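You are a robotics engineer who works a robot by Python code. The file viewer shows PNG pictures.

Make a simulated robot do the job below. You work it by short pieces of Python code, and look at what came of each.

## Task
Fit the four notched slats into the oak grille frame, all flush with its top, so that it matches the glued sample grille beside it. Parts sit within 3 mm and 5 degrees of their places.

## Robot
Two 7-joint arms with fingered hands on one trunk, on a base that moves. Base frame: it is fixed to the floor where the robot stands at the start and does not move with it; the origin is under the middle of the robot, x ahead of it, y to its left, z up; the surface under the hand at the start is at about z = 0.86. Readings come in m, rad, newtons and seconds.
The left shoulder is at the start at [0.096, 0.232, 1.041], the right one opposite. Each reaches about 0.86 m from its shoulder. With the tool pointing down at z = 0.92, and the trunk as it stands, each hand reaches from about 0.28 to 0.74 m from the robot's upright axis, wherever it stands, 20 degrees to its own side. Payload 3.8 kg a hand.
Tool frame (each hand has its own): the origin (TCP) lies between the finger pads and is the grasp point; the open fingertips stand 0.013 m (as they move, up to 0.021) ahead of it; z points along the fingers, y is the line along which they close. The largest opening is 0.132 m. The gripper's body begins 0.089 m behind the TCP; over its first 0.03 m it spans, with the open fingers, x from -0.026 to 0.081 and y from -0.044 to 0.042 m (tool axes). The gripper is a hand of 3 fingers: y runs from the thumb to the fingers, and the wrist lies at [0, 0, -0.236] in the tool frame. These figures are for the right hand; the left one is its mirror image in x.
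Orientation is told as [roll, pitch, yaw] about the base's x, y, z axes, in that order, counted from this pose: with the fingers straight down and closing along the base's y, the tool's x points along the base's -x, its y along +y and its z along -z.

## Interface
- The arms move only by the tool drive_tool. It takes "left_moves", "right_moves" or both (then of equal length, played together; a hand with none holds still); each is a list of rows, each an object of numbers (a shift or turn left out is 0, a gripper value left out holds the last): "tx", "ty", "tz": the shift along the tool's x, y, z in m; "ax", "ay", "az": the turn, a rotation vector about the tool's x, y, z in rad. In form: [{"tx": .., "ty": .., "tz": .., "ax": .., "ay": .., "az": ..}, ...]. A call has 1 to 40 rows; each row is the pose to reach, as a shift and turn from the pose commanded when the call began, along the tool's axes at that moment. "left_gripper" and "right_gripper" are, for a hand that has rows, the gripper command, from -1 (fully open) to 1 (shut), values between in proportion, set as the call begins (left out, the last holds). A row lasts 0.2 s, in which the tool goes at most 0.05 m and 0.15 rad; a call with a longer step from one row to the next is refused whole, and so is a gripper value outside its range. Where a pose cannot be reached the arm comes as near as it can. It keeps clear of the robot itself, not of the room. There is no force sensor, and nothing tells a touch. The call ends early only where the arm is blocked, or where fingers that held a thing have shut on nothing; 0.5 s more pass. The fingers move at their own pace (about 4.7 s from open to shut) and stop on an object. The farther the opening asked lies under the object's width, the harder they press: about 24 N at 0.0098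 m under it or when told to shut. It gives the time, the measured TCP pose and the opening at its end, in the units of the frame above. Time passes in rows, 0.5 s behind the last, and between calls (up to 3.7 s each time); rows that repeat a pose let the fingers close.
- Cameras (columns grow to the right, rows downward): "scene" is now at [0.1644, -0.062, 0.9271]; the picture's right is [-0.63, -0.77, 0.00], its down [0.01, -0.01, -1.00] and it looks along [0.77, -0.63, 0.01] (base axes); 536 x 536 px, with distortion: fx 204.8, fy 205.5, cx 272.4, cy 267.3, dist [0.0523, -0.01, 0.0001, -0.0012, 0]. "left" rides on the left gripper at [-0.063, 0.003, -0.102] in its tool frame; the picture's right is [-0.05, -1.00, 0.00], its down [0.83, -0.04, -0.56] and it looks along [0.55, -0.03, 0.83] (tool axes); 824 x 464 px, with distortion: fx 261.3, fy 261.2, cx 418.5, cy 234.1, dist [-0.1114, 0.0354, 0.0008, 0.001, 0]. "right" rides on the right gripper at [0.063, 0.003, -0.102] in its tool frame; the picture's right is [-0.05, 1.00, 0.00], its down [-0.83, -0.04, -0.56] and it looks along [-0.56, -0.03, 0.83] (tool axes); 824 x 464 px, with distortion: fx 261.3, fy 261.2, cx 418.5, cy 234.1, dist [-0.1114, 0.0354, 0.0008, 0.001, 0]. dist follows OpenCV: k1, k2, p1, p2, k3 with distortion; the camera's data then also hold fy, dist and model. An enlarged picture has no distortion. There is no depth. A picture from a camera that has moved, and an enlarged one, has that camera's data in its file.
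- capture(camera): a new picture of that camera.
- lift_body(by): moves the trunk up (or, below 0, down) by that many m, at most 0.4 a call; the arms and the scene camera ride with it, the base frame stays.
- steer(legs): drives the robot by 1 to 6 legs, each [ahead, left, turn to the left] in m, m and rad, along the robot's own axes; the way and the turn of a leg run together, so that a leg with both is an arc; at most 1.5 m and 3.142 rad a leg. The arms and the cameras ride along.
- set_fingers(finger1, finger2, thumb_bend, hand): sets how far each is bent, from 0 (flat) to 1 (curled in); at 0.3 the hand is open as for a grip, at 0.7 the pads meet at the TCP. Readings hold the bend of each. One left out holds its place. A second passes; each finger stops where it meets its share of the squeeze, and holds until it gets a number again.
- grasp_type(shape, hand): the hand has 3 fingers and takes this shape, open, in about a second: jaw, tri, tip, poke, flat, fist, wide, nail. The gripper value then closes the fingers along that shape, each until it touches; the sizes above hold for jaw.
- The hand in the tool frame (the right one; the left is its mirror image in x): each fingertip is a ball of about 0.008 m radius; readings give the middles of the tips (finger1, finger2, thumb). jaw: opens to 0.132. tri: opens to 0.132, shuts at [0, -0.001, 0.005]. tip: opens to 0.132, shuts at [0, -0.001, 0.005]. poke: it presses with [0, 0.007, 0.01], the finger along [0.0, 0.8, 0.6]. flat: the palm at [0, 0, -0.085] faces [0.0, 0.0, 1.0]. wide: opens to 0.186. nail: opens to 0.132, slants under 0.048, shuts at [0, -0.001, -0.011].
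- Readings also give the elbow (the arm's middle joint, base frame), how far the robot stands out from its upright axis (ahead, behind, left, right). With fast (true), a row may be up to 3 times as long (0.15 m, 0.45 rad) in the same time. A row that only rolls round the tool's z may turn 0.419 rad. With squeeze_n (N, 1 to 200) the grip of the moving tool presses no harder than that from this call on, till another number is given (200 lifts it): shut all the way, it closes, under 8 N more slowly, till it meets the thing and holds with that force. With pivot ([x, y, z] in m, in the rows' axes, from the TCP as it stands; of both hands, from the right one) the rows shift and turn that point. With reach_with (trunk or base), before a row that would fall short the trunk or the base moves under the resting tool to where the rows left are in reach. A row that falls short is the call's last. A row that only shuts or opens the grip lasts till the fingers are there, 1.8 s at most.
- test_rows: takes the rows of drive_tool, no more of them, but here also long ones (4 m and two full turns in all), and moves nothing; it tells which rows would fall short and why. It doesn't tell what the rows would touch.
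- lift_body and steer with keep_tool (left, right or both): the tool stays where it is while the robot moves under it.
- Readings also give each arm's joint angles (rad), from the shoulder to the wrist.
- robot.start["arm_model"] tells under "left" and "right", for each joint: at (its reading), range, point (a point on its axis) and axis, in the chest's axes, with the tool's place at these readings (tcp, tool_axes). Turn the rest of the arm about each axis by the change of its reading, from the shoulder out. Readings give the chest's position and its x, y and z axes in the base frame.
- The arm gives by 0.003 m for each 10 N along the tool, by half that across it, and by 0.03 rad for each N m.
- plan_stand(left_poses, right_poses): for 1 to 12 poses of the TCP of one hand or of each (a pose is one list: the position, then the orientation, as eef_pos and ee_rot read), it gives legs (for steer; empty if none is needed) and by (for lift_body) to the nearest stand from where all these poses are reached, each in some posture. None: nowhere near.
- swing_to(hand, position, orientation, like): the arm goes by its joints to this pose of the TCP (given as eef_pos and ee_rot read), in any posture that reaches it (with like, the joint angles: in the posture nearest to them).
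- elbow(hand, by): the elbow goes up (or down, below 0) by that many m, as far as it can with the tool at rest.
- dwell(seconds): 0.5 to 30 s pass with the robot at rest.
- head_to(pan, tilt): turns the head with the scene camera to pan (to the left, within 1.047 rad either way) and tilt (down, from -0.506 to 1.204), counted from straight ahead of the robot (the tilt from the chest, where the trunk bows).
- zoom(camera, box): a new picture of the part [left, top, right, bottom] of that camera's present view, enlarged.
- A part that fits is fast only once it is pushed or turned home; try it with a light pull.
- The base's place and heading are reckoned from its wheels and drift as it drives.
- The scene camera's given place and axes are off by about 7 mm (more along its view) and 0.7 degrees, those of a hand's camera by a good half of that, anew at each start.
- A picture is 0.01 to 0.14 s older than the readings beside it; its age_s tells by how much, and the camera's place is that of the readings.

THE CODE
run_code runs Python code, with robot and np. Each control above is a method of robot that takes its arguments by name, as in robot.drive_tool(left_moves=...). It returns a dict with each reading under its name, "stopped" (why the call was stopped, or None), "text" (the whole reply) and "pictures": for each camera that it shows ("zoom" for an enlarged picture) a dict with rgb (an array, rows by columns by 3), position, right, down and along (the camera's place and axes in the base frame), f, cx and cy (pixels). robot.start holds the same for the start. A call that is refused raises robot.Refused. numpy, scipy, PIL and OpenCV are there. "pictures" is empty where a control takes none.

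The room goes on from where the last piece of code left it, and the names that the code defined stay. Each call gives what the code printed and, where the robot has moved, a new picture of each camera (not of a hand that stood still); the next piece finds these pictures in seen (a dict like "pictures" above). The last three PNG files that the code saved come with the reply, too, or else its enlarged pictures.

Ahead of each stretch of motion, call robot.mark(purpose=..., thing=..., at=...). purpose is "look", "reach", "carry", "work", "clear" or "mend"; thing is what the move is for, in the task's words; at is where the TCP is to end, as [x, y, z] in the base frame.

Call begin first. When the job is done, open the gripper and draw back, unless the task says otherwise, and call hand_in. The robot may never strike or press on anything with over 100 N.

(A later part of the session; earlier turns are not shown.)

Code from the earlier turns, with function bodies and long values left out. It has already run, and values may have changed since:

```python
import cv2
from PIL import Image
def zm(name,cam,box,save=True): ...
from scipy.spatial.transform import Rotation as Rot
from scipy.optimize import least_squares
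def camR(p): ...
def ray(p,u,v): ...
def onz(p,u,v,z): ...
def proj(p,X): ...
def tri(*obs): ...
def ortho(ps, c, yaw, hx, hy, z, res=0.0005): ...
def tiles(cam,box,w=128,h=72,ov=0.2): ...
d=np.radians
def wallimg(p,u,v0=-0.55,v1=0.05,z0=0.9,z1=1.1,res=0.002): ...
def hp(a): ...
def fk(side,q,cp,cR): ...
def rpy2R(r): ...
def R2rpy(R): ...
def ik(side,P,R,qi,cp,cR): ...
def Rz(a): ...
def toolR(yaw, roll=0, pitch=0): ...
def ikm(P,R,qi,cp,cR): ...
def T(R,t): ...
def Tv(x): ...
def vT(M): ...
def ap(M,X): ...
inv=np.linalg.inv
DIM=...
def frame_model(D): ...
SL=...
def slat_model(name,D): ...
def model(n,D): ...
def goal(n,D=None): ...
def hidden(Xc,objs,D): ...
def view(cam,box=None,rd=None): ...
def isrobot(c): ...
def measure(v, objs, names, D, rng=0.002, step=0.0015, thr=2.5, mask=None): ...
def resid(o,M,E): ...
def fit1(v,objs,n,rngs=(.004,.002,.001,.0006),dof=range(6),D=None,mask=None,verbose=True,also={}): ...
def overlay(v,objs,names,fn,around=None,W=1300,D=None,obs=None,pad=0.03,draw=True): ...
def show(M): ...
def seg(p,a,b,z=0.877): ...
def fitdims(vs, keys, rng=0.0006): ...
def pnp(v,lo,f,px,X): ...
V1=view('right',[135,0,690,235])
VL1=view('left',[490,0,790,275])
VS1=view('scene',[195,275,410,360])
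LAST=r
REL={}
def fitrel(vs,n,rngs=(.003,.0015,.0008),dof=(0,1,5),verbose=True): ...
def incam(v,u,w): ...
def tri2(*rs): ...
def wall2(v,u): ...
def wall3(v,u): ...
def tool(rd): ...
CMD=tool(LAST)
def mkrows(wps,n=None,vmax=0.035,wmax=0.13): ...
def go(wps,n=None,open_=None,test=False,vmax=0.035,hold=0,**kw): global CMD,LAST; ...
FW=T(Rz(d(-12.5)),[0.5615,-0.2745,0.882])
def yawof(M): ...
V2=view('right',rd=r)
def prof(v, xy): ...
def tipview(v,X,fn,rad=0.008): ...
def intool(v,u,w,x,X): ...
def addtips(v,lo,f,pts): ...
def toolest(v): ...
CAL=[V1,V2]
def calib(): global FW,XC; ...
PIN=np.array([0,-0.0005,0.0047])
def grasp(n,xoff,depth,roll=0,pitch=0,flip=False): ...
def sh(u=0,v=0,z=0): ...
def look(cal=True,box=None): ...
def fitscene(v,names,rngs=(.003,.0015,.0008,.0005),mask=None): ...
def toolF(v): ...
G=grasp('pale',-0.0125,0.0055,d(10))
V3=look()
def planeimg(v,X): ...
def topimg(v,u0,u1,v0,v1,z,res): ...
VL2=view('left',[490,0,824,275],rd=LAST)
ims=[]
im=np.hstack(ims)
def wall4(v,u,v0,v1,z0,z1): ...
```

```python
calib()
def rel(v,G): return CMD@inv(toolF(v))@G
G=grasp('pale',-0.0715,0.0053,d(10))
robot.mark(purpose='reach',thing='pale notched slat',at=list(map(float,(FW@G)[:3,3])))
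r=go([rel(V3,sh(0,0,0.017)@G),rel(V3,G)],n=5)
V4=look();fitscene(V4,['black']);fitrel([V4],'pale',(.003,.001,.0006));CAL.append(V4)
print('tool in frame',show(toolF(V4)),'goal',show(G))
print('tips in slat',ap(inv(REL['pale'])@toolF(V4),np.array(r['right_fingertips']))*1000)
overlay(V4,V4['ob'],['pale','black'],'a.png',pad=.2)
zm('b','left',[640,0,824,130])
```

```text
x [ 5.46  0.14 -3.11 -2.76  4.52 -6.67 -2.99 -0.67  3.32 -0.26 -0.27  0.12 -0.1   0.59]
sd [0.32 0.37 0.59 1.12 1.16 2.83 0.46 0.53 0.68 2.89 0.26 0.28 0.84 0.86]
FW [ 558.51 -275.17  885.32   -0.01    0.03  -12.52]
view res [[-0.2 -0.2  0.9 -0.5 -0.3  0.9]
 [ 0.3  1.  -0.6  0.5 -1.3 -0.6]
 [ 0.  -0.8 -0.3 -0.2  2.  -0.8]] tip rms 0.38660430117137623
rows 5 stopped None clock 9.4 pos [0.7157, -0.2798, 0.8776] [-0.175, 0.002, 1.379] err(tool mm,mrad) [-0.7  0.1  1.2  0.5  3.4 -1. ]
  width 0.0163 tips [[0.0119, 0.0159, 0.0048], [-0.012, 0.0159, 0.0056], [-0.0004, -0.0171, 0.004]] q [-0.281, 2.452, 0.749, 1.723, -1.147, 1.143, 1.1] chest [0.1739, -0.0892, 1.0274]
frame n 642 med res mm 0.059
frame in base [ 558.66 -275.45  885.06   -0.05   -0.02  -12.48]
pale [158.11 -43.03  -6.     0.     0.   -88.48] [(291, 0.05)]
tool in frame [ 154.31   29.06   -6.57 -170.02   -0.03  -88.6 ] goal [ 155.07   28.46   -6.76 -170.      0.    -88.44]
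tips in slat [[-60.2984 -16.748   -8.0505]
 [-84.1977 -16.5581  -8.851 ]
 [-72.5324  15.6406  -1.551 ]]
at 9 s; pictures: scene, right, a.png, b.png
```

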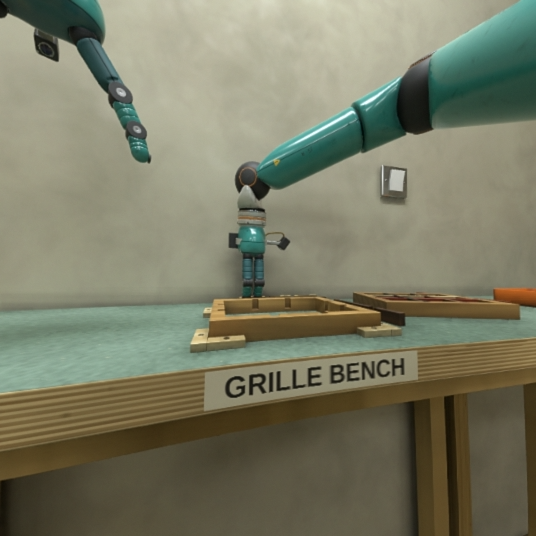

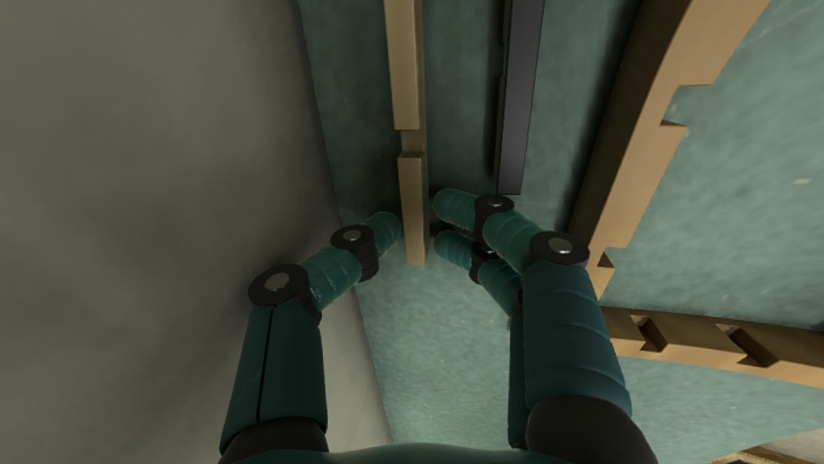

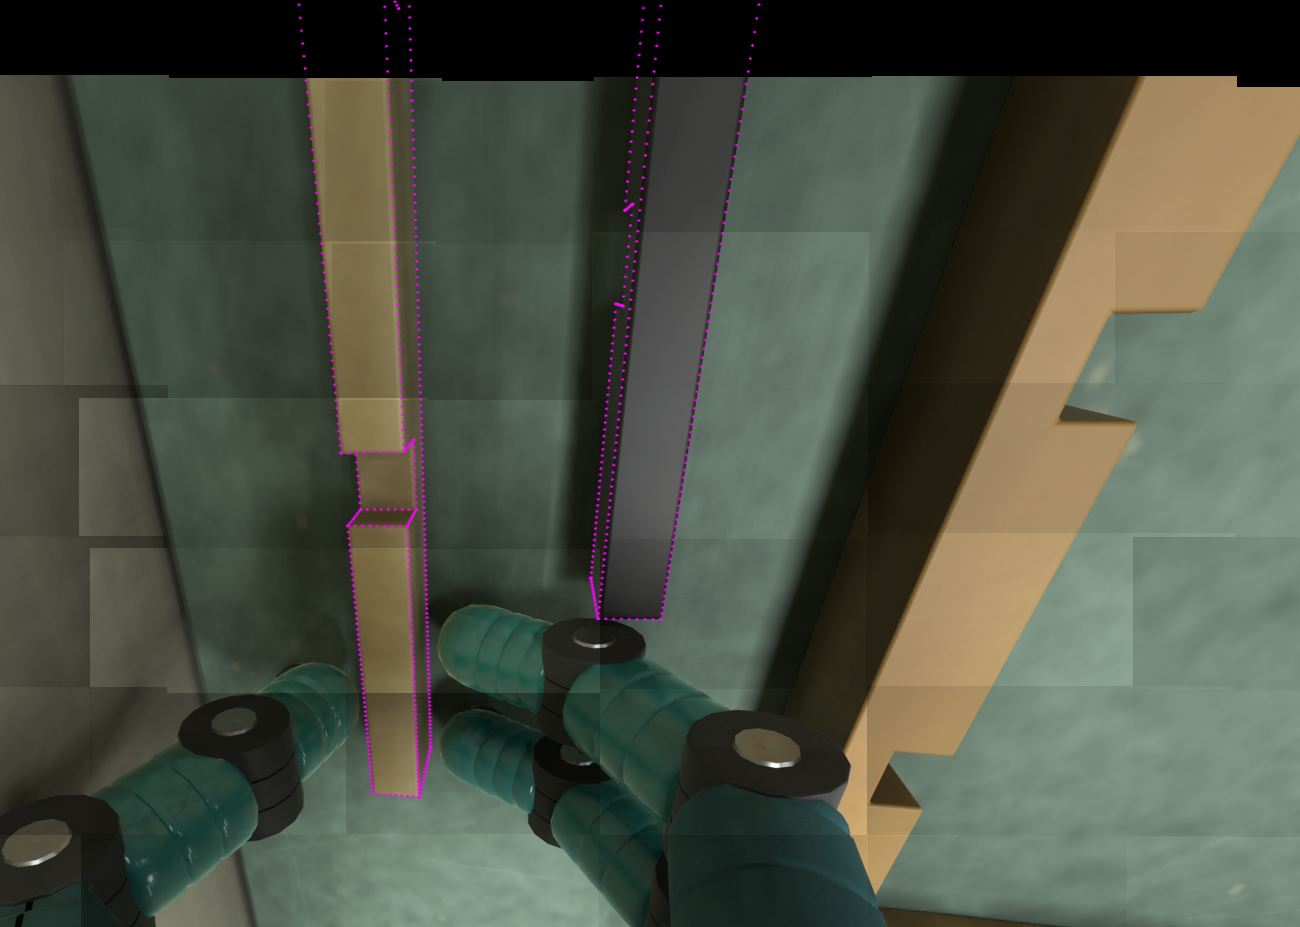

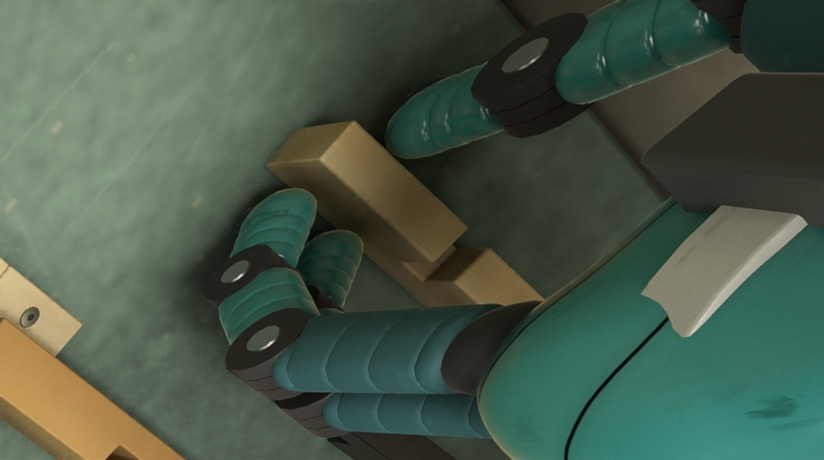

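```python
def grip(open_,**kw):
    global LAST
    r=robot.drive_tool(right_moves=[dict(tx=0,ty=0,tz=0)],right_gripper=float(np.clip(1-open_/0.066,-1,1)),**kw);LAST=r
    print('stopped',r['stopped'],'clock',r['clock'],'width',r['right_grip_width'],'tips',r['right_fingertips'],r['right_eef_pos']);return r
r=grip(0.0,squeeze_n=8)
V5=look();fitscene(V5,['black']);fitrel([V5],'pale',(.003,.0015,.001,.0006),range(6))
print('tool in frame',show(toolF(V5)))
print('tips in slat',ap(inv(REL['pale'])@toolF(V5),np.array(r['right_fingertips']))*1000)
overlay(V5,V5['ob'],['pale','black'],'a.png',pad=.2)
zm('b','left',[640,0,824,130])
```

```text
stopped None clock 10.6 width 0.0081 tips [[0.012, 0.0124, 0.0044], [-0.0127, 0.0118, 0.0045], [-0.0006, -0.0116, 0.0036]] [0.7157, -0.2798, 0.8775]
frame n 660 med res mm 0.061
frame in base [ 558.62 -275.43  885.1    -0.06   -0.    -12.49]
pale [155.56 -43.29  -4.52   6.97  -0.35 -88.6 ] [(269, 0.04)]
tool in frame [ 154.35   29.09   -6.72 -170.01   -0.01  -88.59]
tips in slat [[-60.4397 -11.8193  -6.9309]
 [-85.1394 -11.2038  -6.8509]
 [-73.0163  12.1107  -4.7897]]
at 11 s; pictures: scene, right, a.png, b.png
```

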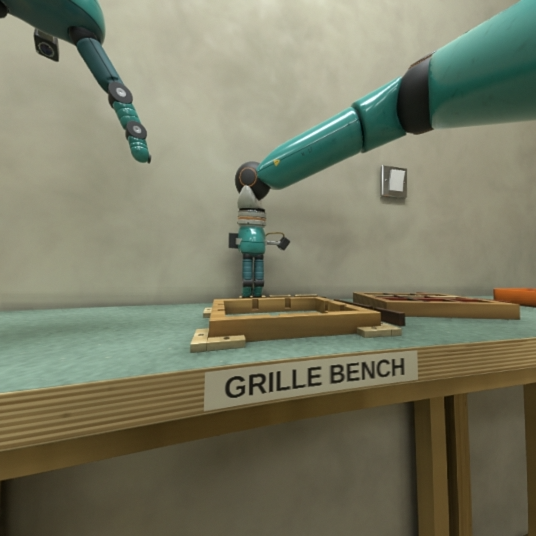

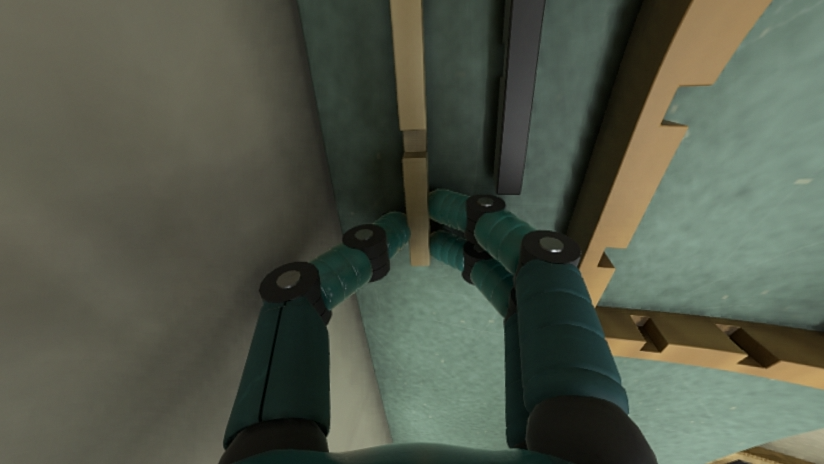

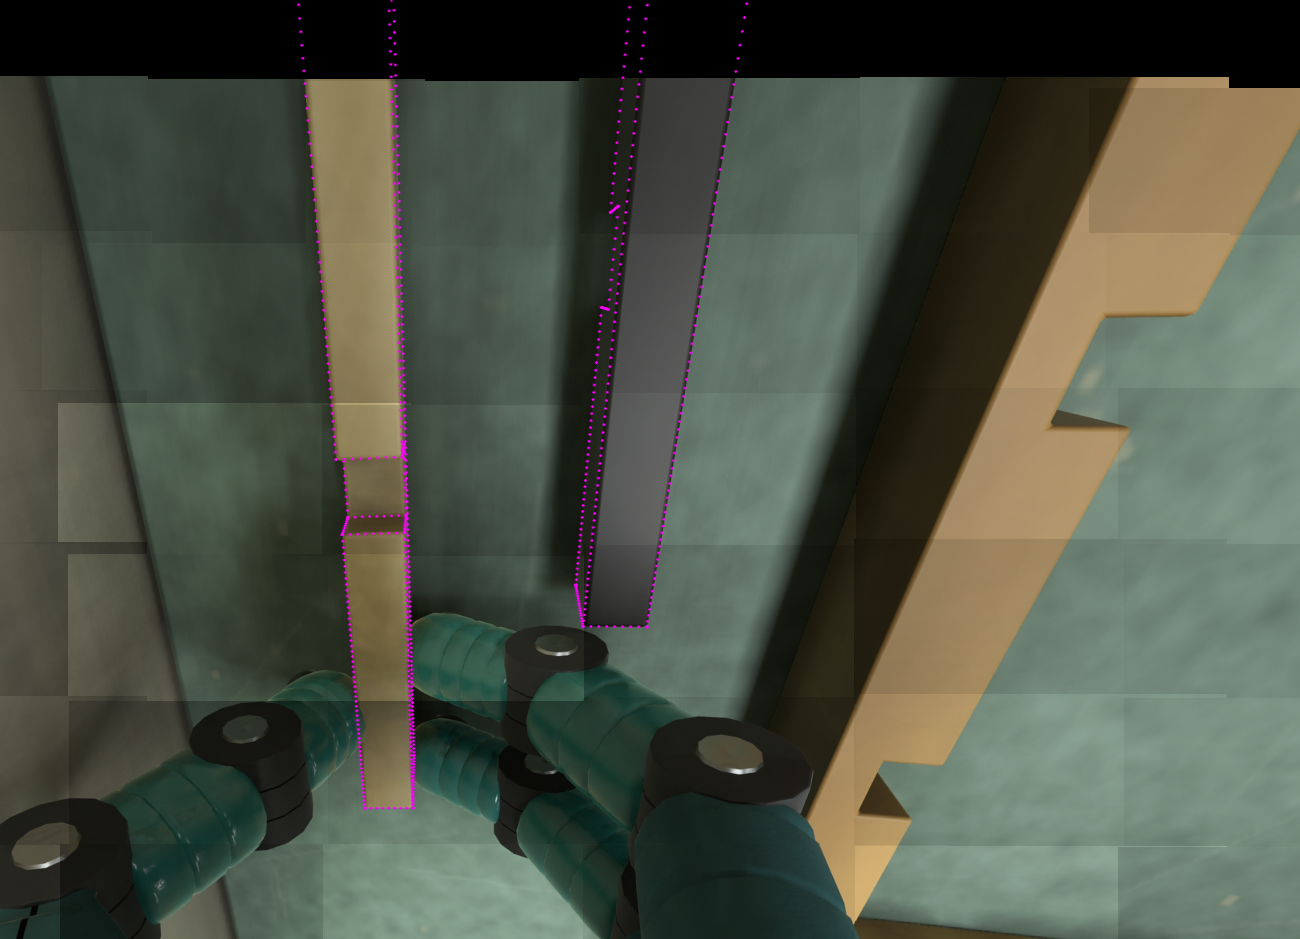

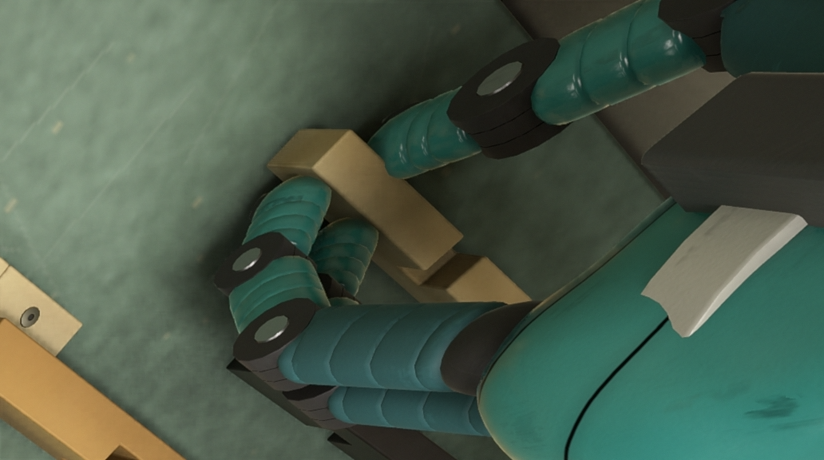

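```python
H=inv(REL['pale'])@toolF(V5)
S_t=T(Rz(d(-89.5)),[0.142,0.028,-0.0050])
wp=[rel(V5,T(Rz(d(-89))@Rot.from_euler('x',d(5)).as_matrix(),[0.150,-0.008,-0.0035])@H),rel(V5,S_t@H)]
go(wp,test=True,vmax=0.018)
```

```text
6 every row is in reach
right fingertips at the last pose, as now bent (base frame): [[0.705, -0.218, 0.872], [0.71, -0.194, 0.873], [0.73, -0.211, 0.875]]
at 11 s; pictures: scene
```

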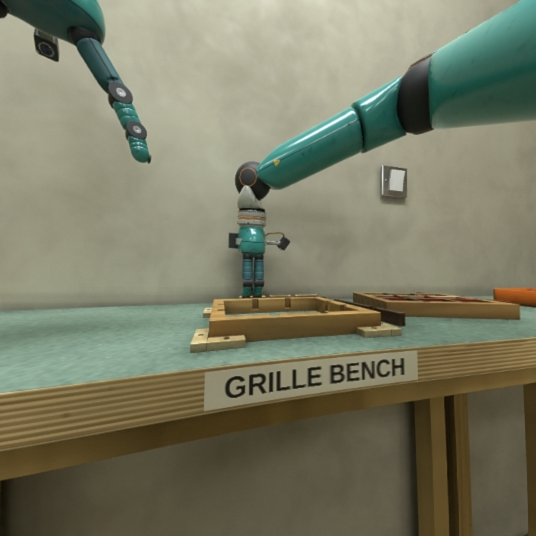

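```python
robot.mark(purpose='mend',thing='pale notched slat, drawn out from behind the black slat',at=list(map(float,wp[-1][:3,3])))
r=go(wp,vmax=0.018)
V6=look();fitscene(V6,[]);REL['pale']=toolF(V6)@inv(H);fitrel([V6],'pale',(.003,.0015,.001,.0006),range(6))
def lookL(box=[490,0,824,275]):
    v=view('left',box,rd=LAST);v['ob']={'frame':VL2['ob']['frame'].copy()}
    for n in REL: v['ob'][n]=v['ob']['frame']@REL[n]
    return v
def lookS(box=[195,262,410,350]):
    v=view('scene',box,rd=LAST);v['ob']={'frame':VS1['ob']['frame'].copy()}
    for n in REL: v['ob'][n]=v['ob']['frame']@REL[n]
    return v
vl=lookL();fit1(vl,vl['ob'],'frame',(.0015,.0007));vs=lookS();fit1(vs,vs['ob'],'frame',(.0015,.0007))
fitrel([V6,vl,vs],'pale',(.002,.001,.0006),range(6))
print('tool in frame',show(toolF(V6)))
print('tips in slat',ap(inv(REL['pale'])@toolF(V6),np.array(r['right_fingertips']))*1000)
overlay(vl,vl['ob'],['pale'],'a.png',pad=.1,W=900);overlay(vs,vs['ob'],['pale'],'b.png',pad=.1)
```

```text
rows 6 stopped None clock 12.2 pos [0.7194, -0.2079, 0.8785] [-0.056, -0.009, 1.36] err(tool mm,mrad) [-0.4 -0.8  0.3  3.1 -1.2  2.3]
  width 0.0068 tips [[0.012, 0.0124, 0.0044], [-0.0127, 0.0118, 0.0045], [-0.0006, -0.0116, 0.0036]] q [-0.716, 2.559, 1.332, 1.504, -1.22, 1.403, 1.182] chest [0.1741, -0.0881, 1.027]
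frame n 403 med res mm 0.034
frame in base [ 559.13 -274.77  885.67   -0.14    0.16  -12.42]
pale [142.6   27.23  -4.02   2.27  -0.6  -89.44] [(272, 0.04)]
frame n 1158 med res mm 0.071
frame n 1209 med res mm 0.129
pale [142.68  27.56  -5.75   3.51   0.06 -89.3 ] [(179, 0.1), (272, 0.08), (232, 0.11)]
tool in frame [ 142.33   99.73   -6.62 -176.67    0.61  -89.67]
tips in slat [[-60.3023 -12.0298  -5.4453]
 [-84.9974 -11.2569  -5.3207]
 [-72.7265  12.0603  -4.6044]]
at 12 s; pictures: scene, right, a.png, b.png
```

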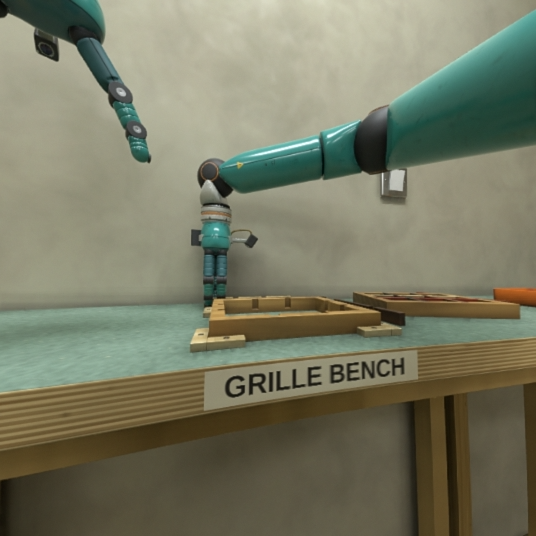

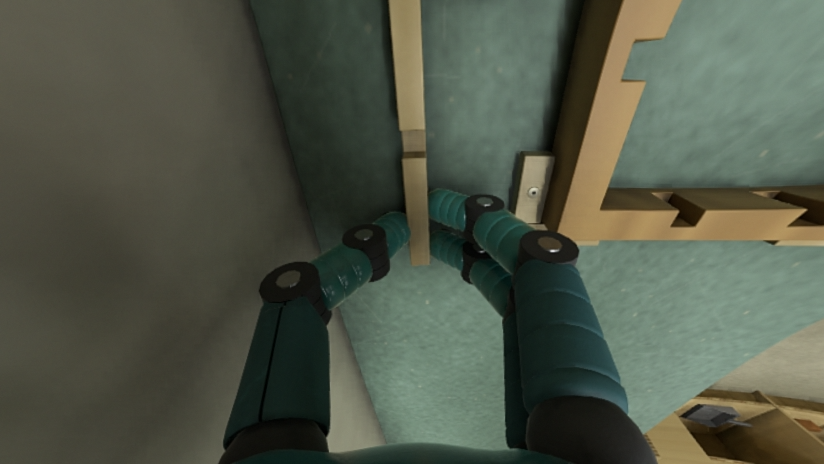

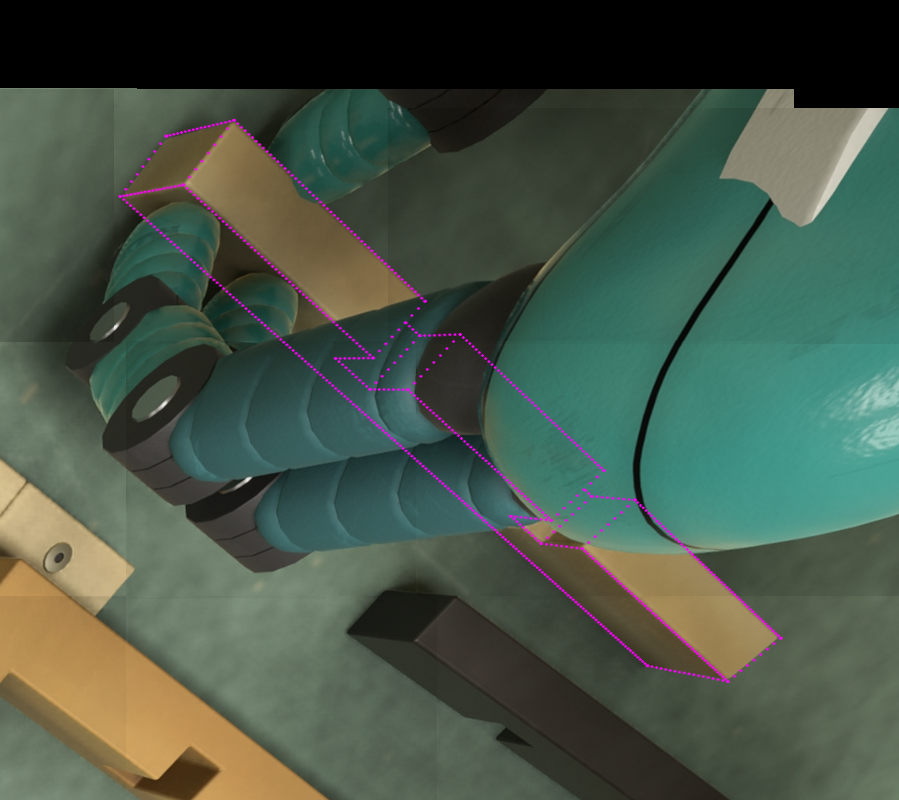

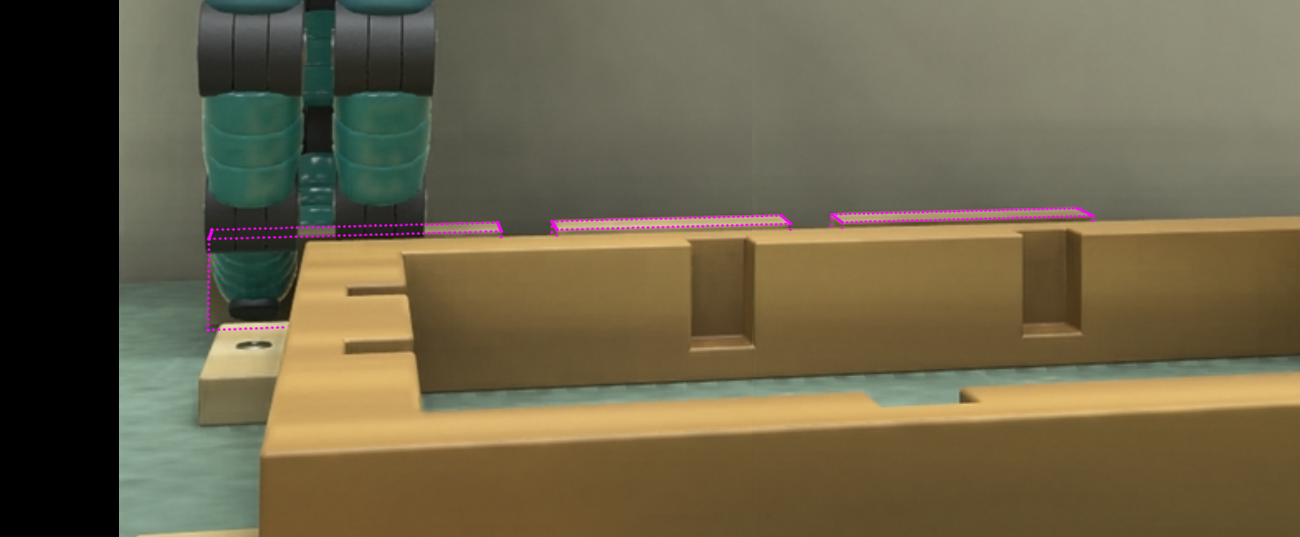

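```python
CAL.append(V6);calib()
REL['pale']=T(Rz(d(-89.35)),[0.1434,0.0275,-0.006])
G=grasp('pale',-0.002,0.0065,0)
robot.mark(purpose='reach',thing='pale notched slat',at=list(map(float,(FW@G)[:3,3])))
r=grip(0.018)
r=go([FW@G],vmax=0.02)
V7=look();fitscene(V7,['black']);fitrel([V7],'pale',(.003,.001,.0006));CAL.append(V7)
print('tool in frame',show(toolF(V7)),'goal',show(G))
print('tips in slat',ap(inv(REL['pale'])@toolF(V7),np.array(r['right_fingertips']))*1000)
overlay(V7,V7['ob'],['pale','black'],'a.png',pad=.2,W=900)
```

```text
x [ 5.51  0.28 -3.09 -2.25  4.06 -6.11 -2.89 -0.56  3.23 -0.34 -0.3   0.15 -0.29  0.37]
sd [0.31 0.33 0.59 0.98 0.99 2.42 0.36 0.46 0.64 2.43 0.25 0.27 0.78 0.82]
FW [ 558.61 -275.06  885.23   -0.02    0.02  -12.52]
view res [[ 0.1  0.9 -0.5  0.2 -0.8 -1.1]
 [-0.1 -0.9 -0.2 -0.5  2.7 -1.3]
 [-0.3  0.  -0.1 -1.2  0.1  0.2]
 [ 0.6  0.2 -0.1  2.  -1.7  1.3]] tip rms 0.3834751716383917
stopped None clock 13.3 width 0.0173 tips [[0.012, 0.0172, 0.0057], [-0.0123, 0.017, 0.006], [-0.0001, -0.018, 0.0044]] [0.7193, -0.2077, 0.8788]
rows 5 stopped None clock 14.7 pos [0.7049, -0.2768, 0.8776] [0.001, -0.005, 1.358] err(tool mm,mrad) [-0.5 -0.3 -0.2 -0.6 -5.3  5.6]
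  width 0.0177 tips [[0.012, 0.0172, 0.0057], [-0.0123, 0.017, 0.006], [-0.0001, -0.018, 0.0044]] q [-0.7, 2.391, 1.283, 1.571, -1.187, 1.431, 1.068] chest [0.1741, -0.0878, 1.027]
frame n 681 med res mm 0.052
frame in base [ 558.37 -275.54  885.85    0.04   -0.01  -12.6 ]
pale [143.13  28.03  -6.     0.     0.   -89.01] [(309, 0.08)]
tool in frame [143.02  30.19  -8.62 179.95   0.22 -89.58] goal [142.88  29.49  -7.8  180.     0.   -89.35]
tips in slat [[  9.643  -17.3955  -8.3493]
 [-14.6548 -16.9543  -8.5565]
 [ -2.1016  17.924   -7.0315]]
at 15 s; pictures: scene, right, a.png
```

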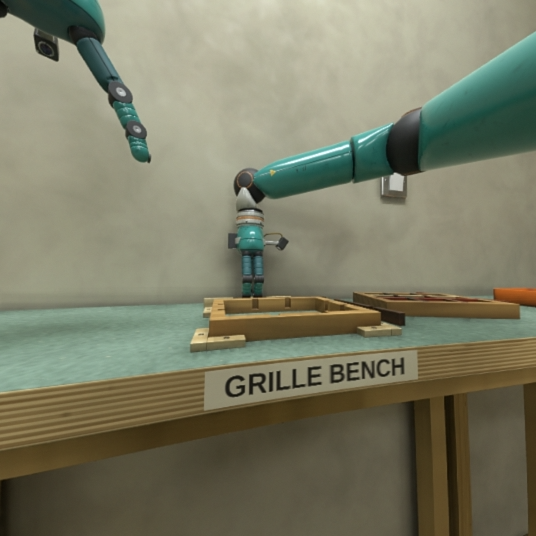

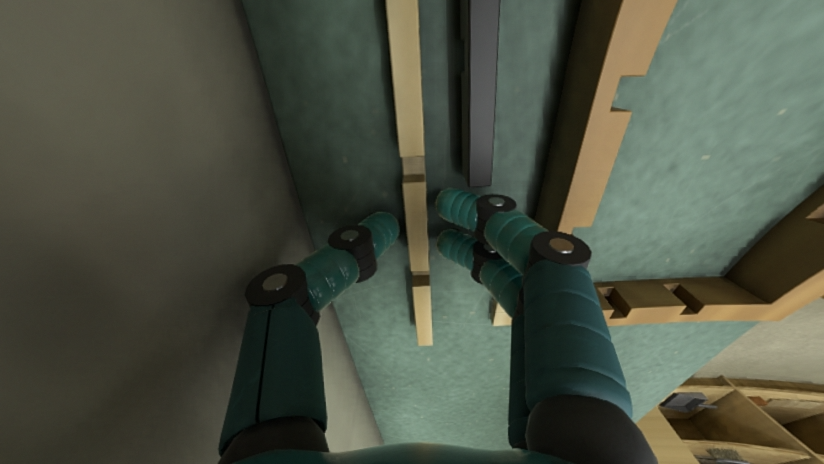

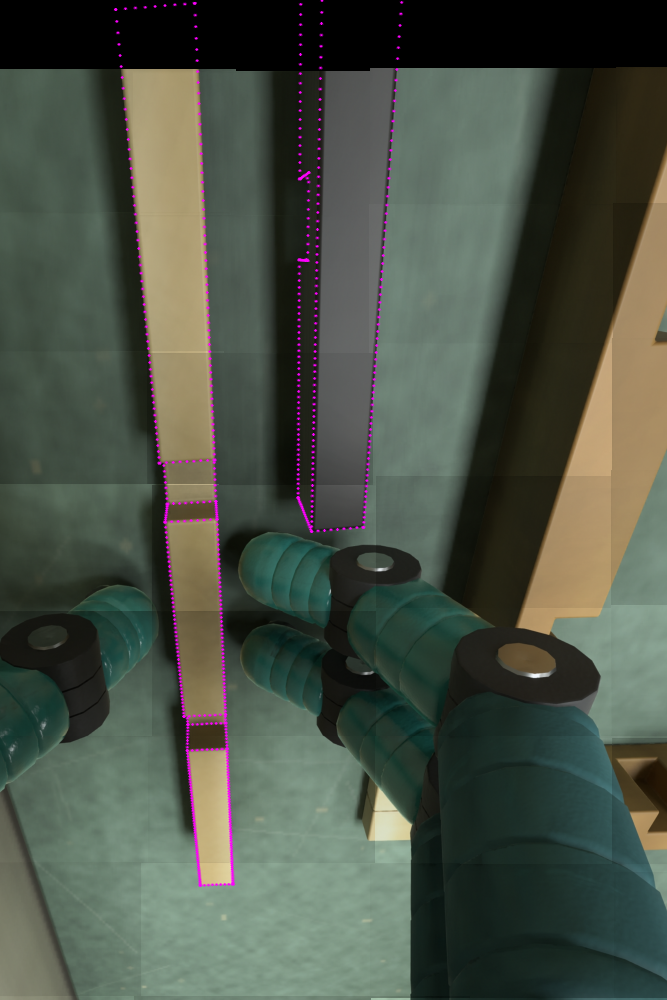

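```python
r=grip(0.0,squeeze_n=10)
def survey(n,others=[],H=None,pic=True,cal=True):
    global vr,vl,vs
    vr=look()
    if H is not None: vr['ob'][n]=inv(XC)@inv(H)
    fitscene(vr,others)
    if cal: CAL.append(vr)
    if H is not None: REL[n]=toolF(vr)@inv(H)
    fitrel([vr],n,(.003,.0015,.001,.0006),range(6))
    vl=lookL();fit1(vl,vl['ob'],'frame',(.002,.001,.0007),verbose=False);vs=lookS();fit1(vs,vs['ob'],'frame',(.002,.001,.0007),verbose=False)
    fitrel([vr,vl,vs],n,(.002,.001,.0006),range(6))
    print('tool in frame',show(toolF(vr)));Hn=inv(REL[n])@toolF(vr)
    print('tips in slat',(ap(Hn,np.array(LAST['right_fingertips']))*1000).round(1).tolist())
    L=DIM[SL[n][0]];print('bottom ends',(ap(REL[n],np.array([[L,0,-.018],[-L,0,-.018]]))*1000).round(2).tolist())
    if pic:
        overlay(vr,vr['ob'],[n,'frame'],'a.png',W=1100);overlay(vl,vl['ob'],[n,'frame'],'b.png',W=1000);overlay(vs,vs['ob'],[n,'frame'],'c.png')
    return Hn
H=survey('pale',['black'],pic=False,cal=False)
GP=T(Rz(-np.pi/2),[0.023,0,0])
assert abs(H[1,3])<0.003 and r['right_grip_width']>0.004
robot.mark(purpose='carry',thing='pale notched slat',at=list(map(float,(FW@GP@H)[:3,3])))
calib()
r=go([FW@sh(-0.003,0,0.028)@REL['pale']@H,FW@sh(0.07,0.015,0.042)@GP@H,FW@sh(0.008,0.001,0.036)@GP@H,FW@sh(0,0,0.024)@GP@H],vmax=0.025)
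H=survey('pale',['black'],H)
```

```text
stopped None clock 16.0 width 0.0062 tips [[0.0121, 0.0099, 0.0049], [-0.0124, 0.0105, 0.0046], [0.0001, -0.0121, 0.0035]] [0.7048, -0.2772, 0.8777]
frame n 698 med res mm 0.054
frame in base [ 558.37 -275.62  885.9     0.04   -0.01  -12.58]
pale [143.6   27.44  -4.34   1.47  -0.73 -90.36] [(292, 0.03)]
pale [143.51  27.99  -5.48   2.77  -0.33 -90.33] [(294, 0.11), (357, 0.11), (239, 0.15)]
tool in frame [143.02  29.77  -8.6  179.95   0.17 -89.61]
tips in slat [[10.4, -10.6, -7.6], [-14.1, -11.5, -7.0], [-1.9, 11.3, -7.2]]
bottom ends [[143.85, -64.11, -22.94], [144.9, 119.88, -23.98]]
x [ 5.49  0.24 -3.09 -2.39  4.26 -6.01 -2.9  -0.64  3.35 -0.69 -0.28  0.14 -0.28  0.43]
sd [0.31 0.32 0.58 0.94 0.94 2.38 0.34 0.44 0.62 2.38 0.25 0.27 0.77 0.81]
FW [ 558.6  -275.14  885.35   -0.02    0.02  -12.54]
view res [[ 0.  -0.9 -0.3 -0.4  2.5 -1. ]
 [-0.1  0.  -0.2 -1.1 -0.1  0.4]
 [ 0.8  0.2 -0.3  2.1 -1.8  1.6]
 [-0.6 -0.1  0.6 -0.4  0.8 -1.2]] tip rms 0.384802620073164
rows 10 stopped None clock 18.3 pos [0.5808, -0.2799, 0.9051] [0.052, -0.011, 1.367] err(tool mm,mrad) [ 1.6 -0.4  1.1 -2.5 -1.9 -3.1]
  width 0.0062 tips [[0.0117, 0.0113, 0.0052], [-0.0124, 0.0105, 0.0046], [0.0001, -0.0121, 0.0035]] q [-0.543, 2.159, 1.318, 2.032, -1.122, 1.517, 1.33] chest [0.174, -0.0879, 1.0273]
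frame n 1186 med res mm 0.048
frame in base [ 558.93 -275.9   885.17    0.01    0.    -12.54]
pale [ 22.64  -1.23  24.35  -0.74  -0.21 -90.21] [(289, 0.03)]
pale [ 22.7   -0.82  23.92  -1.18   0.14 -90.24] [(291, 0.09), (473, 0.05), (443, 0.35)]
tool in frame [ 21.95   1.05  20.31 176.99   0.66 -89.19]
tips in slat [[10.0, -11.9, -8.6], [-14.1, -11.6, -7.8], [-2.0, 11.3, -7.5]]
bottom ends [[21.94, -92.77, 5.71], [22.72, 91.23, 6.15]]
at 18 s; pictures: scene, right, a.png, b.png, c.png
```

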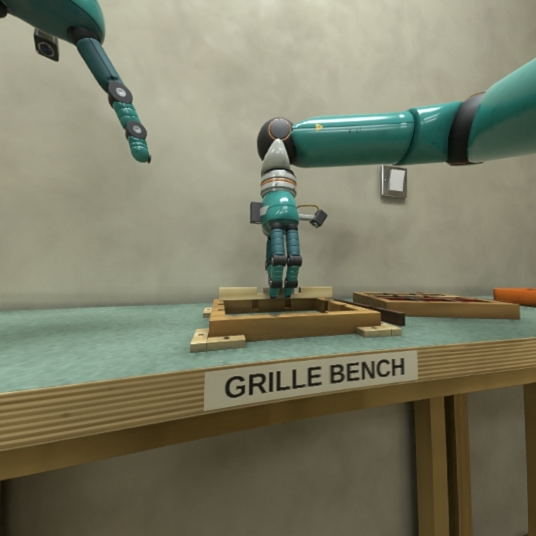

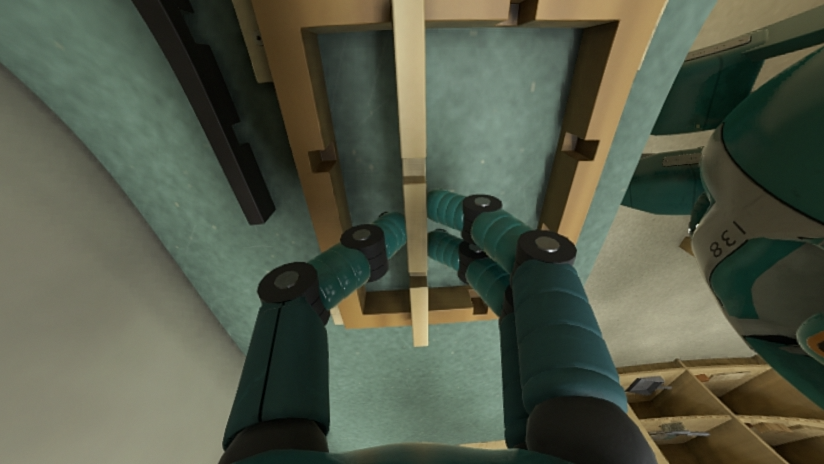

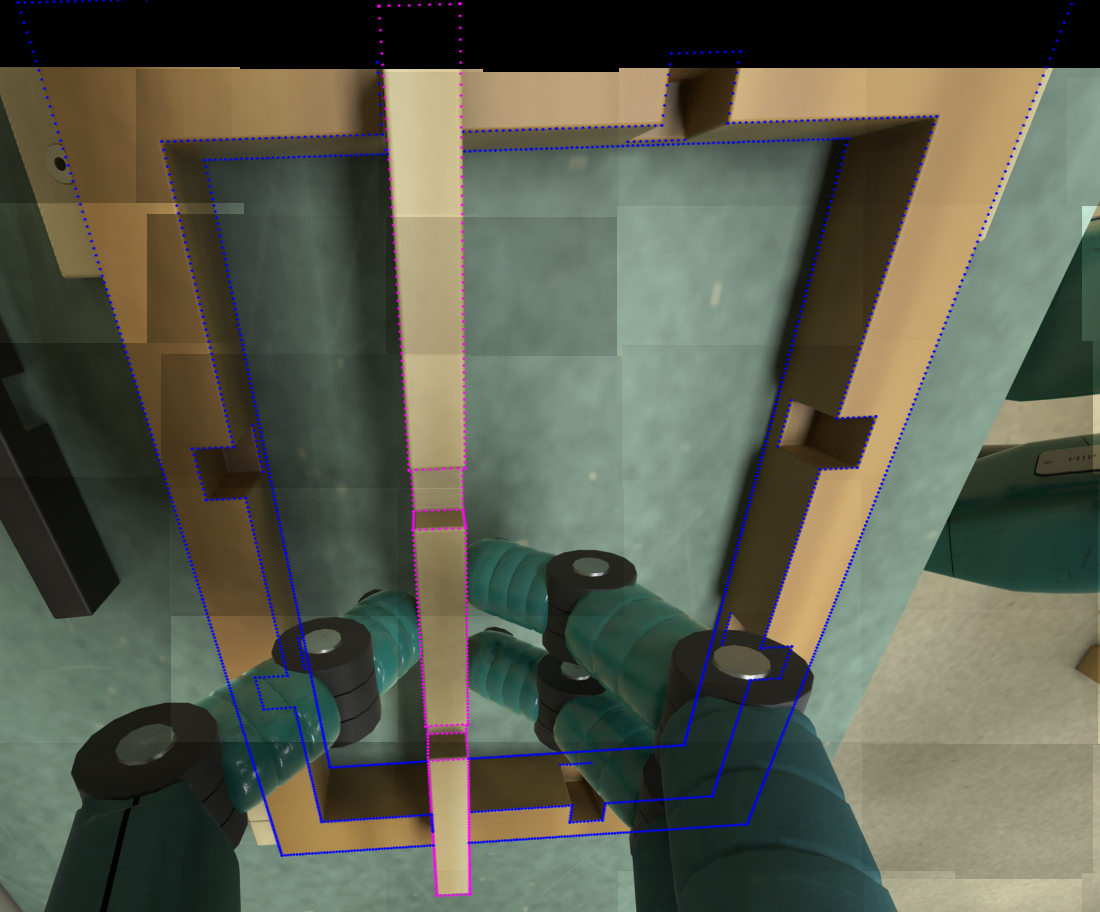

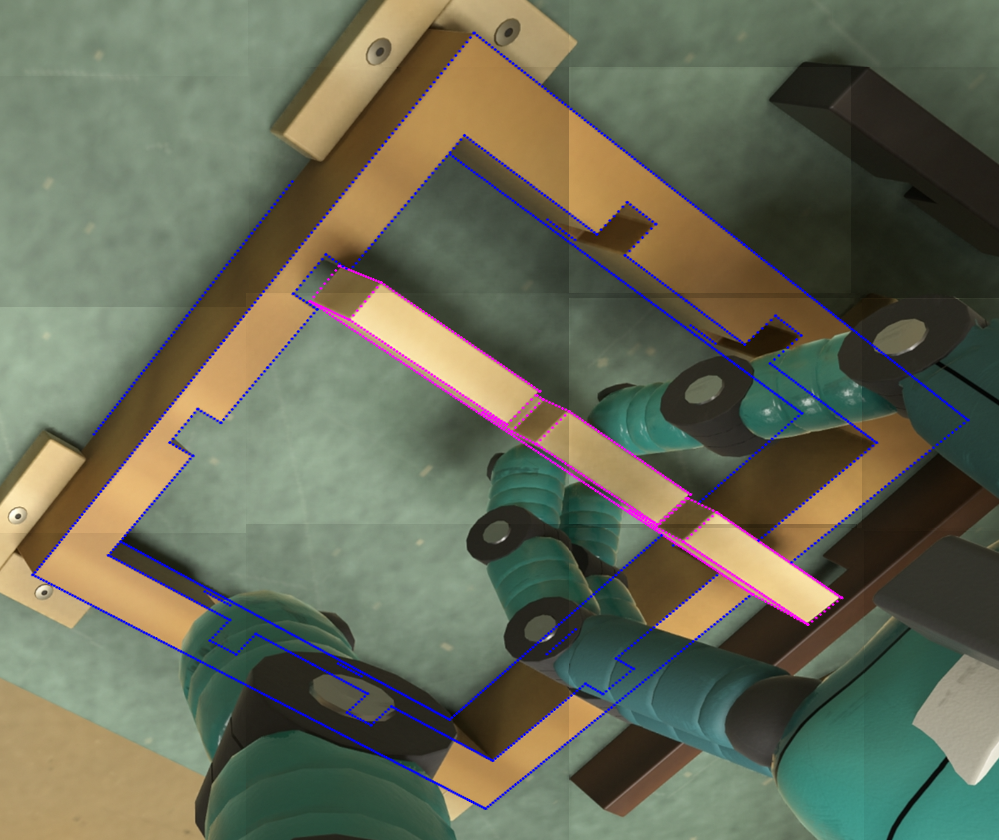

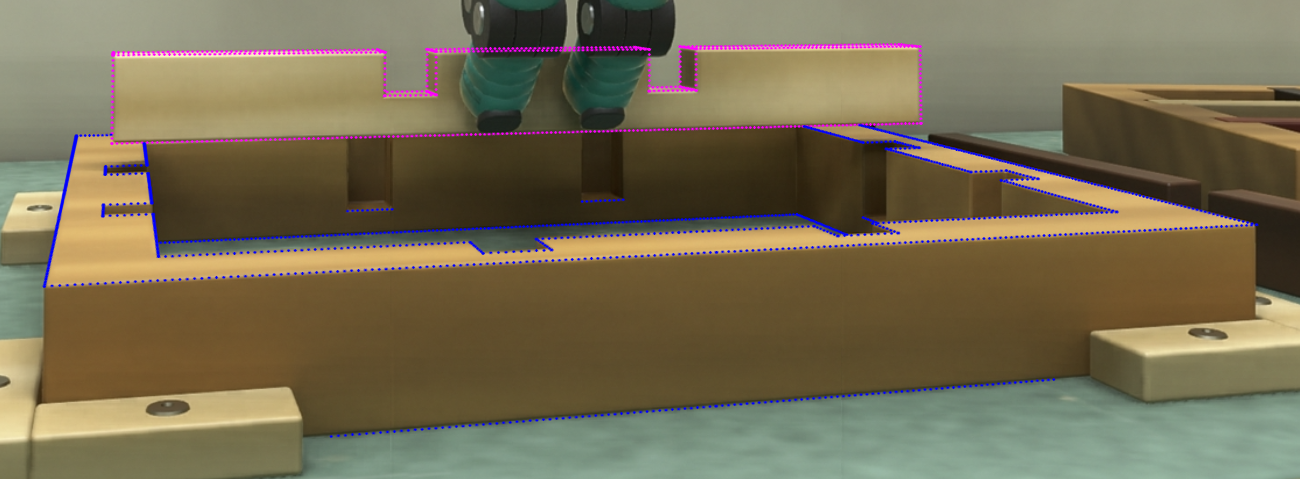

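```python
class EA(np.ndarray): pass
DIM.update(ou=.080,ov=.100,H=.024,w=.005,nw=.0055,rf=.0005,ro=.0008,rs=.0005)
def model(n,D):
    if n in('frame','sample'):
        E,B=frame_model(D);E=E.view(EA);k=np.arange(len(E))%18;E.r=np.where(k<2,D['ro'],np.where((k>=12)&(k<16),0,D['rf']))
    else:
        E,B=slat_model(n.replace('s_',''),D);E=E.view(EA);E.r=np.full(len(E),D['rs'])
    return E,B
_measure=globals().get('_measure',measure)
NRM={}
def normals(n):
    if n not in NRM:
        E,B=model(n,DIM);out=[]
        for a,b in np.asarray(E):
            ax=np.argmax(np.abs(b-a));i,j=[k for k in range(3) if k!=ax];m=a*.45+b*.55;occ=[]
            for si in(1,-1):
                for sj in(1,-1):
                    p=m.copy();p[i]+=si*2e-4;p[j]+=sj*2e-4
                    if ((p>=B[:,0])&(p<=B[:,1])).all(1).any(): occ.append((si,sj))
            out.append([-occ[0][0]*np.eye(3)[i],-occ[0][1]*np.eye(3)[j]] if len(occ)==1 else np.zeros((2,3)))
        NRM[n]=np.array(out)
    return NRM[n]
def measure(v,objs,names,D,rng=0.002,**kw):
    obs=_measure(v,objs,names,D,rng,**kw)
    for n,o in obs.items():
        E=np.asarray(model(n,D)[0]);ei=o[:,0].astype(int);X=E[ei,0]*(1-o[:,1:2])+E[ei,1]*o[:,1:2];N=normals(n)[ei]
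        w=inv(objs[n])[:3,3]-X;a=(w*N[:,0]).sum(1);b=(w*N[:,1]).sum(1);h=np.hypot(a,b)+1e-12;sil=(a*b<0)
        c1=np.where(sil,np.abs(b)/h,.707);c2=np.where(sil,np.abs(a)/h,.707)
        obs[n]=np.c_[o,N[:,0]*(c1-1)[:,None]+N[:,1]*(c2-1)[:,None],np.where(sil,1,.6)]
    return obs
def resid(o,M,E):
    rr=E.r;E=np.asarray(E);ei=o[:,0].astype(int);tt=o[:,1:2];Xc=ap(M,E[ei,0]*(1-tt)+E[ei,1]*tt+o[:,7:10]*rr[ei,None])
    return ((Xc[:,:2]/Xc[:,2:]-o[:,2:4])*o[:,4:6]).sum(1)*Xc[:,2]*1000*o[:,10]
def bundle(views,names,keys=[],rng=0.0006,extra=[]):
    sc=np.array([1e-3]*3+[1e-2]*3);allv=views+extra
    for v in views:
        for n in names: v['ob'][n]=v['ob']['frame']@REL[n]
    os_=[measure(v,v['ob'],['frame']+(names if j<len(views) else []),DIM,rng) for j,v in enumerate(allv)];K=len(keys);nv=len(allv)
    def f(p,sep=False):
        D=dict(DIM);D.update({k:DIM[k]+p[i]*1e-3 for i,k in enumerate(keys)});Es={n:model(n,D)[0] for n in['frame']+names};P=p[K:].reshape(-1,6)*sc
        Ms={'frame':np.eye(4),**{n:REL[n]@Tv(P[nv+i]) for i,n in enumerate(names)}}
        r=[resid(o[n],v['ob']['frame']@Tv(P[j])@Ms[n],Es[n]) for j,(v,o) in enumerate(zip(allv,os_)) for n in o]
        return r if sep else np.r_[np.concatenate(r),p*.02]
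    s=least_squares(f,np.zeros(K+6*(nv+len(names))),loss='cauchy',f_scale=0.15);P=s.x[K:].reshape(-1,6)*sc
    res=[round(float(np.median(np.abs(x))),3) if len(x) else None for x in f(s.x,True)]
    for i,k in enumerate(keys): DIM[k]+=s.x[i]*1e-3
    for i,n in enumerate(names): REL[n]=REL[n]@Tv(P[nv+i])
    for j,v in enumerate(allv):
        v['ob']['frame']=v['ob']['frame']@Tv(P[j])
        if j<len(views):
            for n in REL: v['ob'][n]=v['ob']['frame']@REL[n]
    print(res,{n:show(REL[n]).tolist() for n in names})
    if keys: print({k:round(float(x)*1000,2) for k,x in DIM.items()})
for rg_ in(.001,.0007,.0006): bundle([vr,vl,vs],['pale'],[k for k in DIM if k not in('ov','Ls')],rg_,extra=[V1,V2,V3])
```

```text
[0.037, 0.023, 0.048, 0.051, 0.07, 0.113, 0.031, 0.045, 0.054] {'pale': [22.77, -0.74, 23.93, -1.08, 0.12, -90.24]}
{'ou': 80.04, 'ov': 100.0, 'iu': 64.22, 'iv': 84.19, 'pu': 72.66, 'pv': 92.7, 'pw': 5.51, 'cu': 23.04, 'cv': 30.04, 'H': 23.68, 'pd': 18.21, 'Ll': 91.83, 'Ls': 72.0, 'w': 4.98, 'h': 17.49, 'nw': 5.48, 'nd': 9.24, 'rf': 0.08, 'ro': 0.1, 'rs': 0.37}
[0.034, 0.026, 0.047, 0.043, 0.077, 0.086, 0.03, 0.044, 0.053] {'pale': [22.78, -0.76, 23.91, -1.14, 0.12, -90.24]}
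{'ou': 80.05, 'ov': 100.0, 'iu': 64.23, 'iv': 84.19, 'pu': 72.68, 'pv': 92.7, 'pw': 5.52, 'cu': 23.04, 'cv': 30.03, 'H': 23.7, 'pd': 18.24, 'Ll': 91.74, 'Ls': 72.0, 'w': 4.97, 'h': 17.46, 'nw': 5.51, 'nd': 9.19, 'rf': 0.04, 'ro': 0.12, 'rs': 0.25}
[0.032, 0.027, 0.046, 0.048, 0.076, 0.081, 0.03, 0.045, 0.052] {'pale': [22.78, -0.77, 23.9, -1.16, 0.12, -90.24]}
{'ou': 80.05, 'ov': 100.0, 'iu': 64.24, 'iv': 84.19, 'pu': 72.68, 'pv': 92.7, 'pw': 5.52, 'cu': 23.04, 'cv': 30.03, 'H': 23.7, 'pd': 18.24, 'Ll': 91.67, 'Ls': 72.0, 'w': 4.97, 'h': 17.44, 'nw': 5.52, 'nd': 9.16, 'rf': 0.04, 'ro': 0.12, 'rs': 0.19}
at 18 s; pictures: none, as the robot has not moved
```

```python
DIM.update(Ll=.0918,Ls=.0718,h=.0176,rs=.0003)
def survey(n,others=[],H=None,pic=True,cal=True):
    global vr,vl,vs
    vr=look()
    if H is not None: vr['ob'][n]=inv(XC)@inv(H)
    fitscene(vr,others)
    if cal: CAL.append(dict(C=vr['C'],rd=vr['rd'],ob=vr['ob']))
    if H is not None: REL[n]=toolF(vr)@inv(H)
    vl=lookL();fit1(vl,vl['ob'],'frame',(.002,.001,.0007),verbose=False);vs=lookS();fit1(vs,vs['ob'],'frame',(.002,.001,.0007),verbose=False)
    fitrel([vr,vl,vs],n,(.003,.002,.001),range(6),verbose=False);bundle([vr,vl,vs],[n])
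    print('tool in frame',show(toolF(vr)),'vs cmd',(vT(inv(CMD)@FW@toolF(vr))*1000).round(1));Hn=inv(REL[n])@toolF(vr)
    print('tips in slat',(ap(Hn,np.array(LAST['right_fingertips']))*1000).round(1).tolist(),'H',show(Hn))
    L=DIM[SL[n][0]];print('bottom ends',(ap(REL[n],np.array([[L,0,-.018],[-L,0,-.018]]))*1000).round(2).tolist())
    if pic:
        overlay(vl,vl['ob'],[n,'frame'],'b.png',W=1000,draw=pic!=2);overlay(vs,vs['ob'],[n,'frame'],'c.png',draw=pic!=2)
    return Hn
H=inv(REL['pale'])@toolF(vr)
r=go([rel(vr,sh(0,0,0.0195)@GP@H)],n=2)
H=survey('pale',['black'],H,pic=False)
```

```text
rows 2 stopped None clock 19.1 pos [0.5813, -0.2781, 0.9002] [0.032, -0.007, 1.366] err(tool mm,mrad) [ 0.5 -0.2  1.6 -2.7 -0.5  2.4]
  width 0.0062 tips [[0.0117, 0.0113, 0.0052], [-0.0124, 0.0105, 0.0046], [0.0001, -0.0121, 0.0035]] q [-0.543, 2.164, 1.309, 2.049, -1.148, 1.499, 1.347] chest [0.174, -0.0879, 1.0273]
frame n 1178 med res mm 0.043
frame in base [ 558.37 -275.79  885.01   -0.04   -0.22  -12.51]
[0.034, 0.03, 0.046, 0.05, 0.067, 0.101] {'pale': [23.58, 0.85, 19.23, 0.05, -0.14, -90.23]}
tool in frame [ 22.96   2.46  15.89 178.13   0.37 -89.17] vs cmd [ 0.1 -0.3  0.6 -3.7  0.3  2. ]
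tips in slat [[10.3, -11.9, -8.3], [-13.9, -11.5, -7.5], [-1.8, 11.3, -7.2]] H [ -1.62  -0.63  -3.33 178.09   0.51   1.06]
bottom ends [[23.22, -90.99, 1.45], [23.96, 92.61, 1.0]]
at 19 s; pictures: scene, right, 820_zoom.png, 821_zoom.png, 822_zoom.png
```

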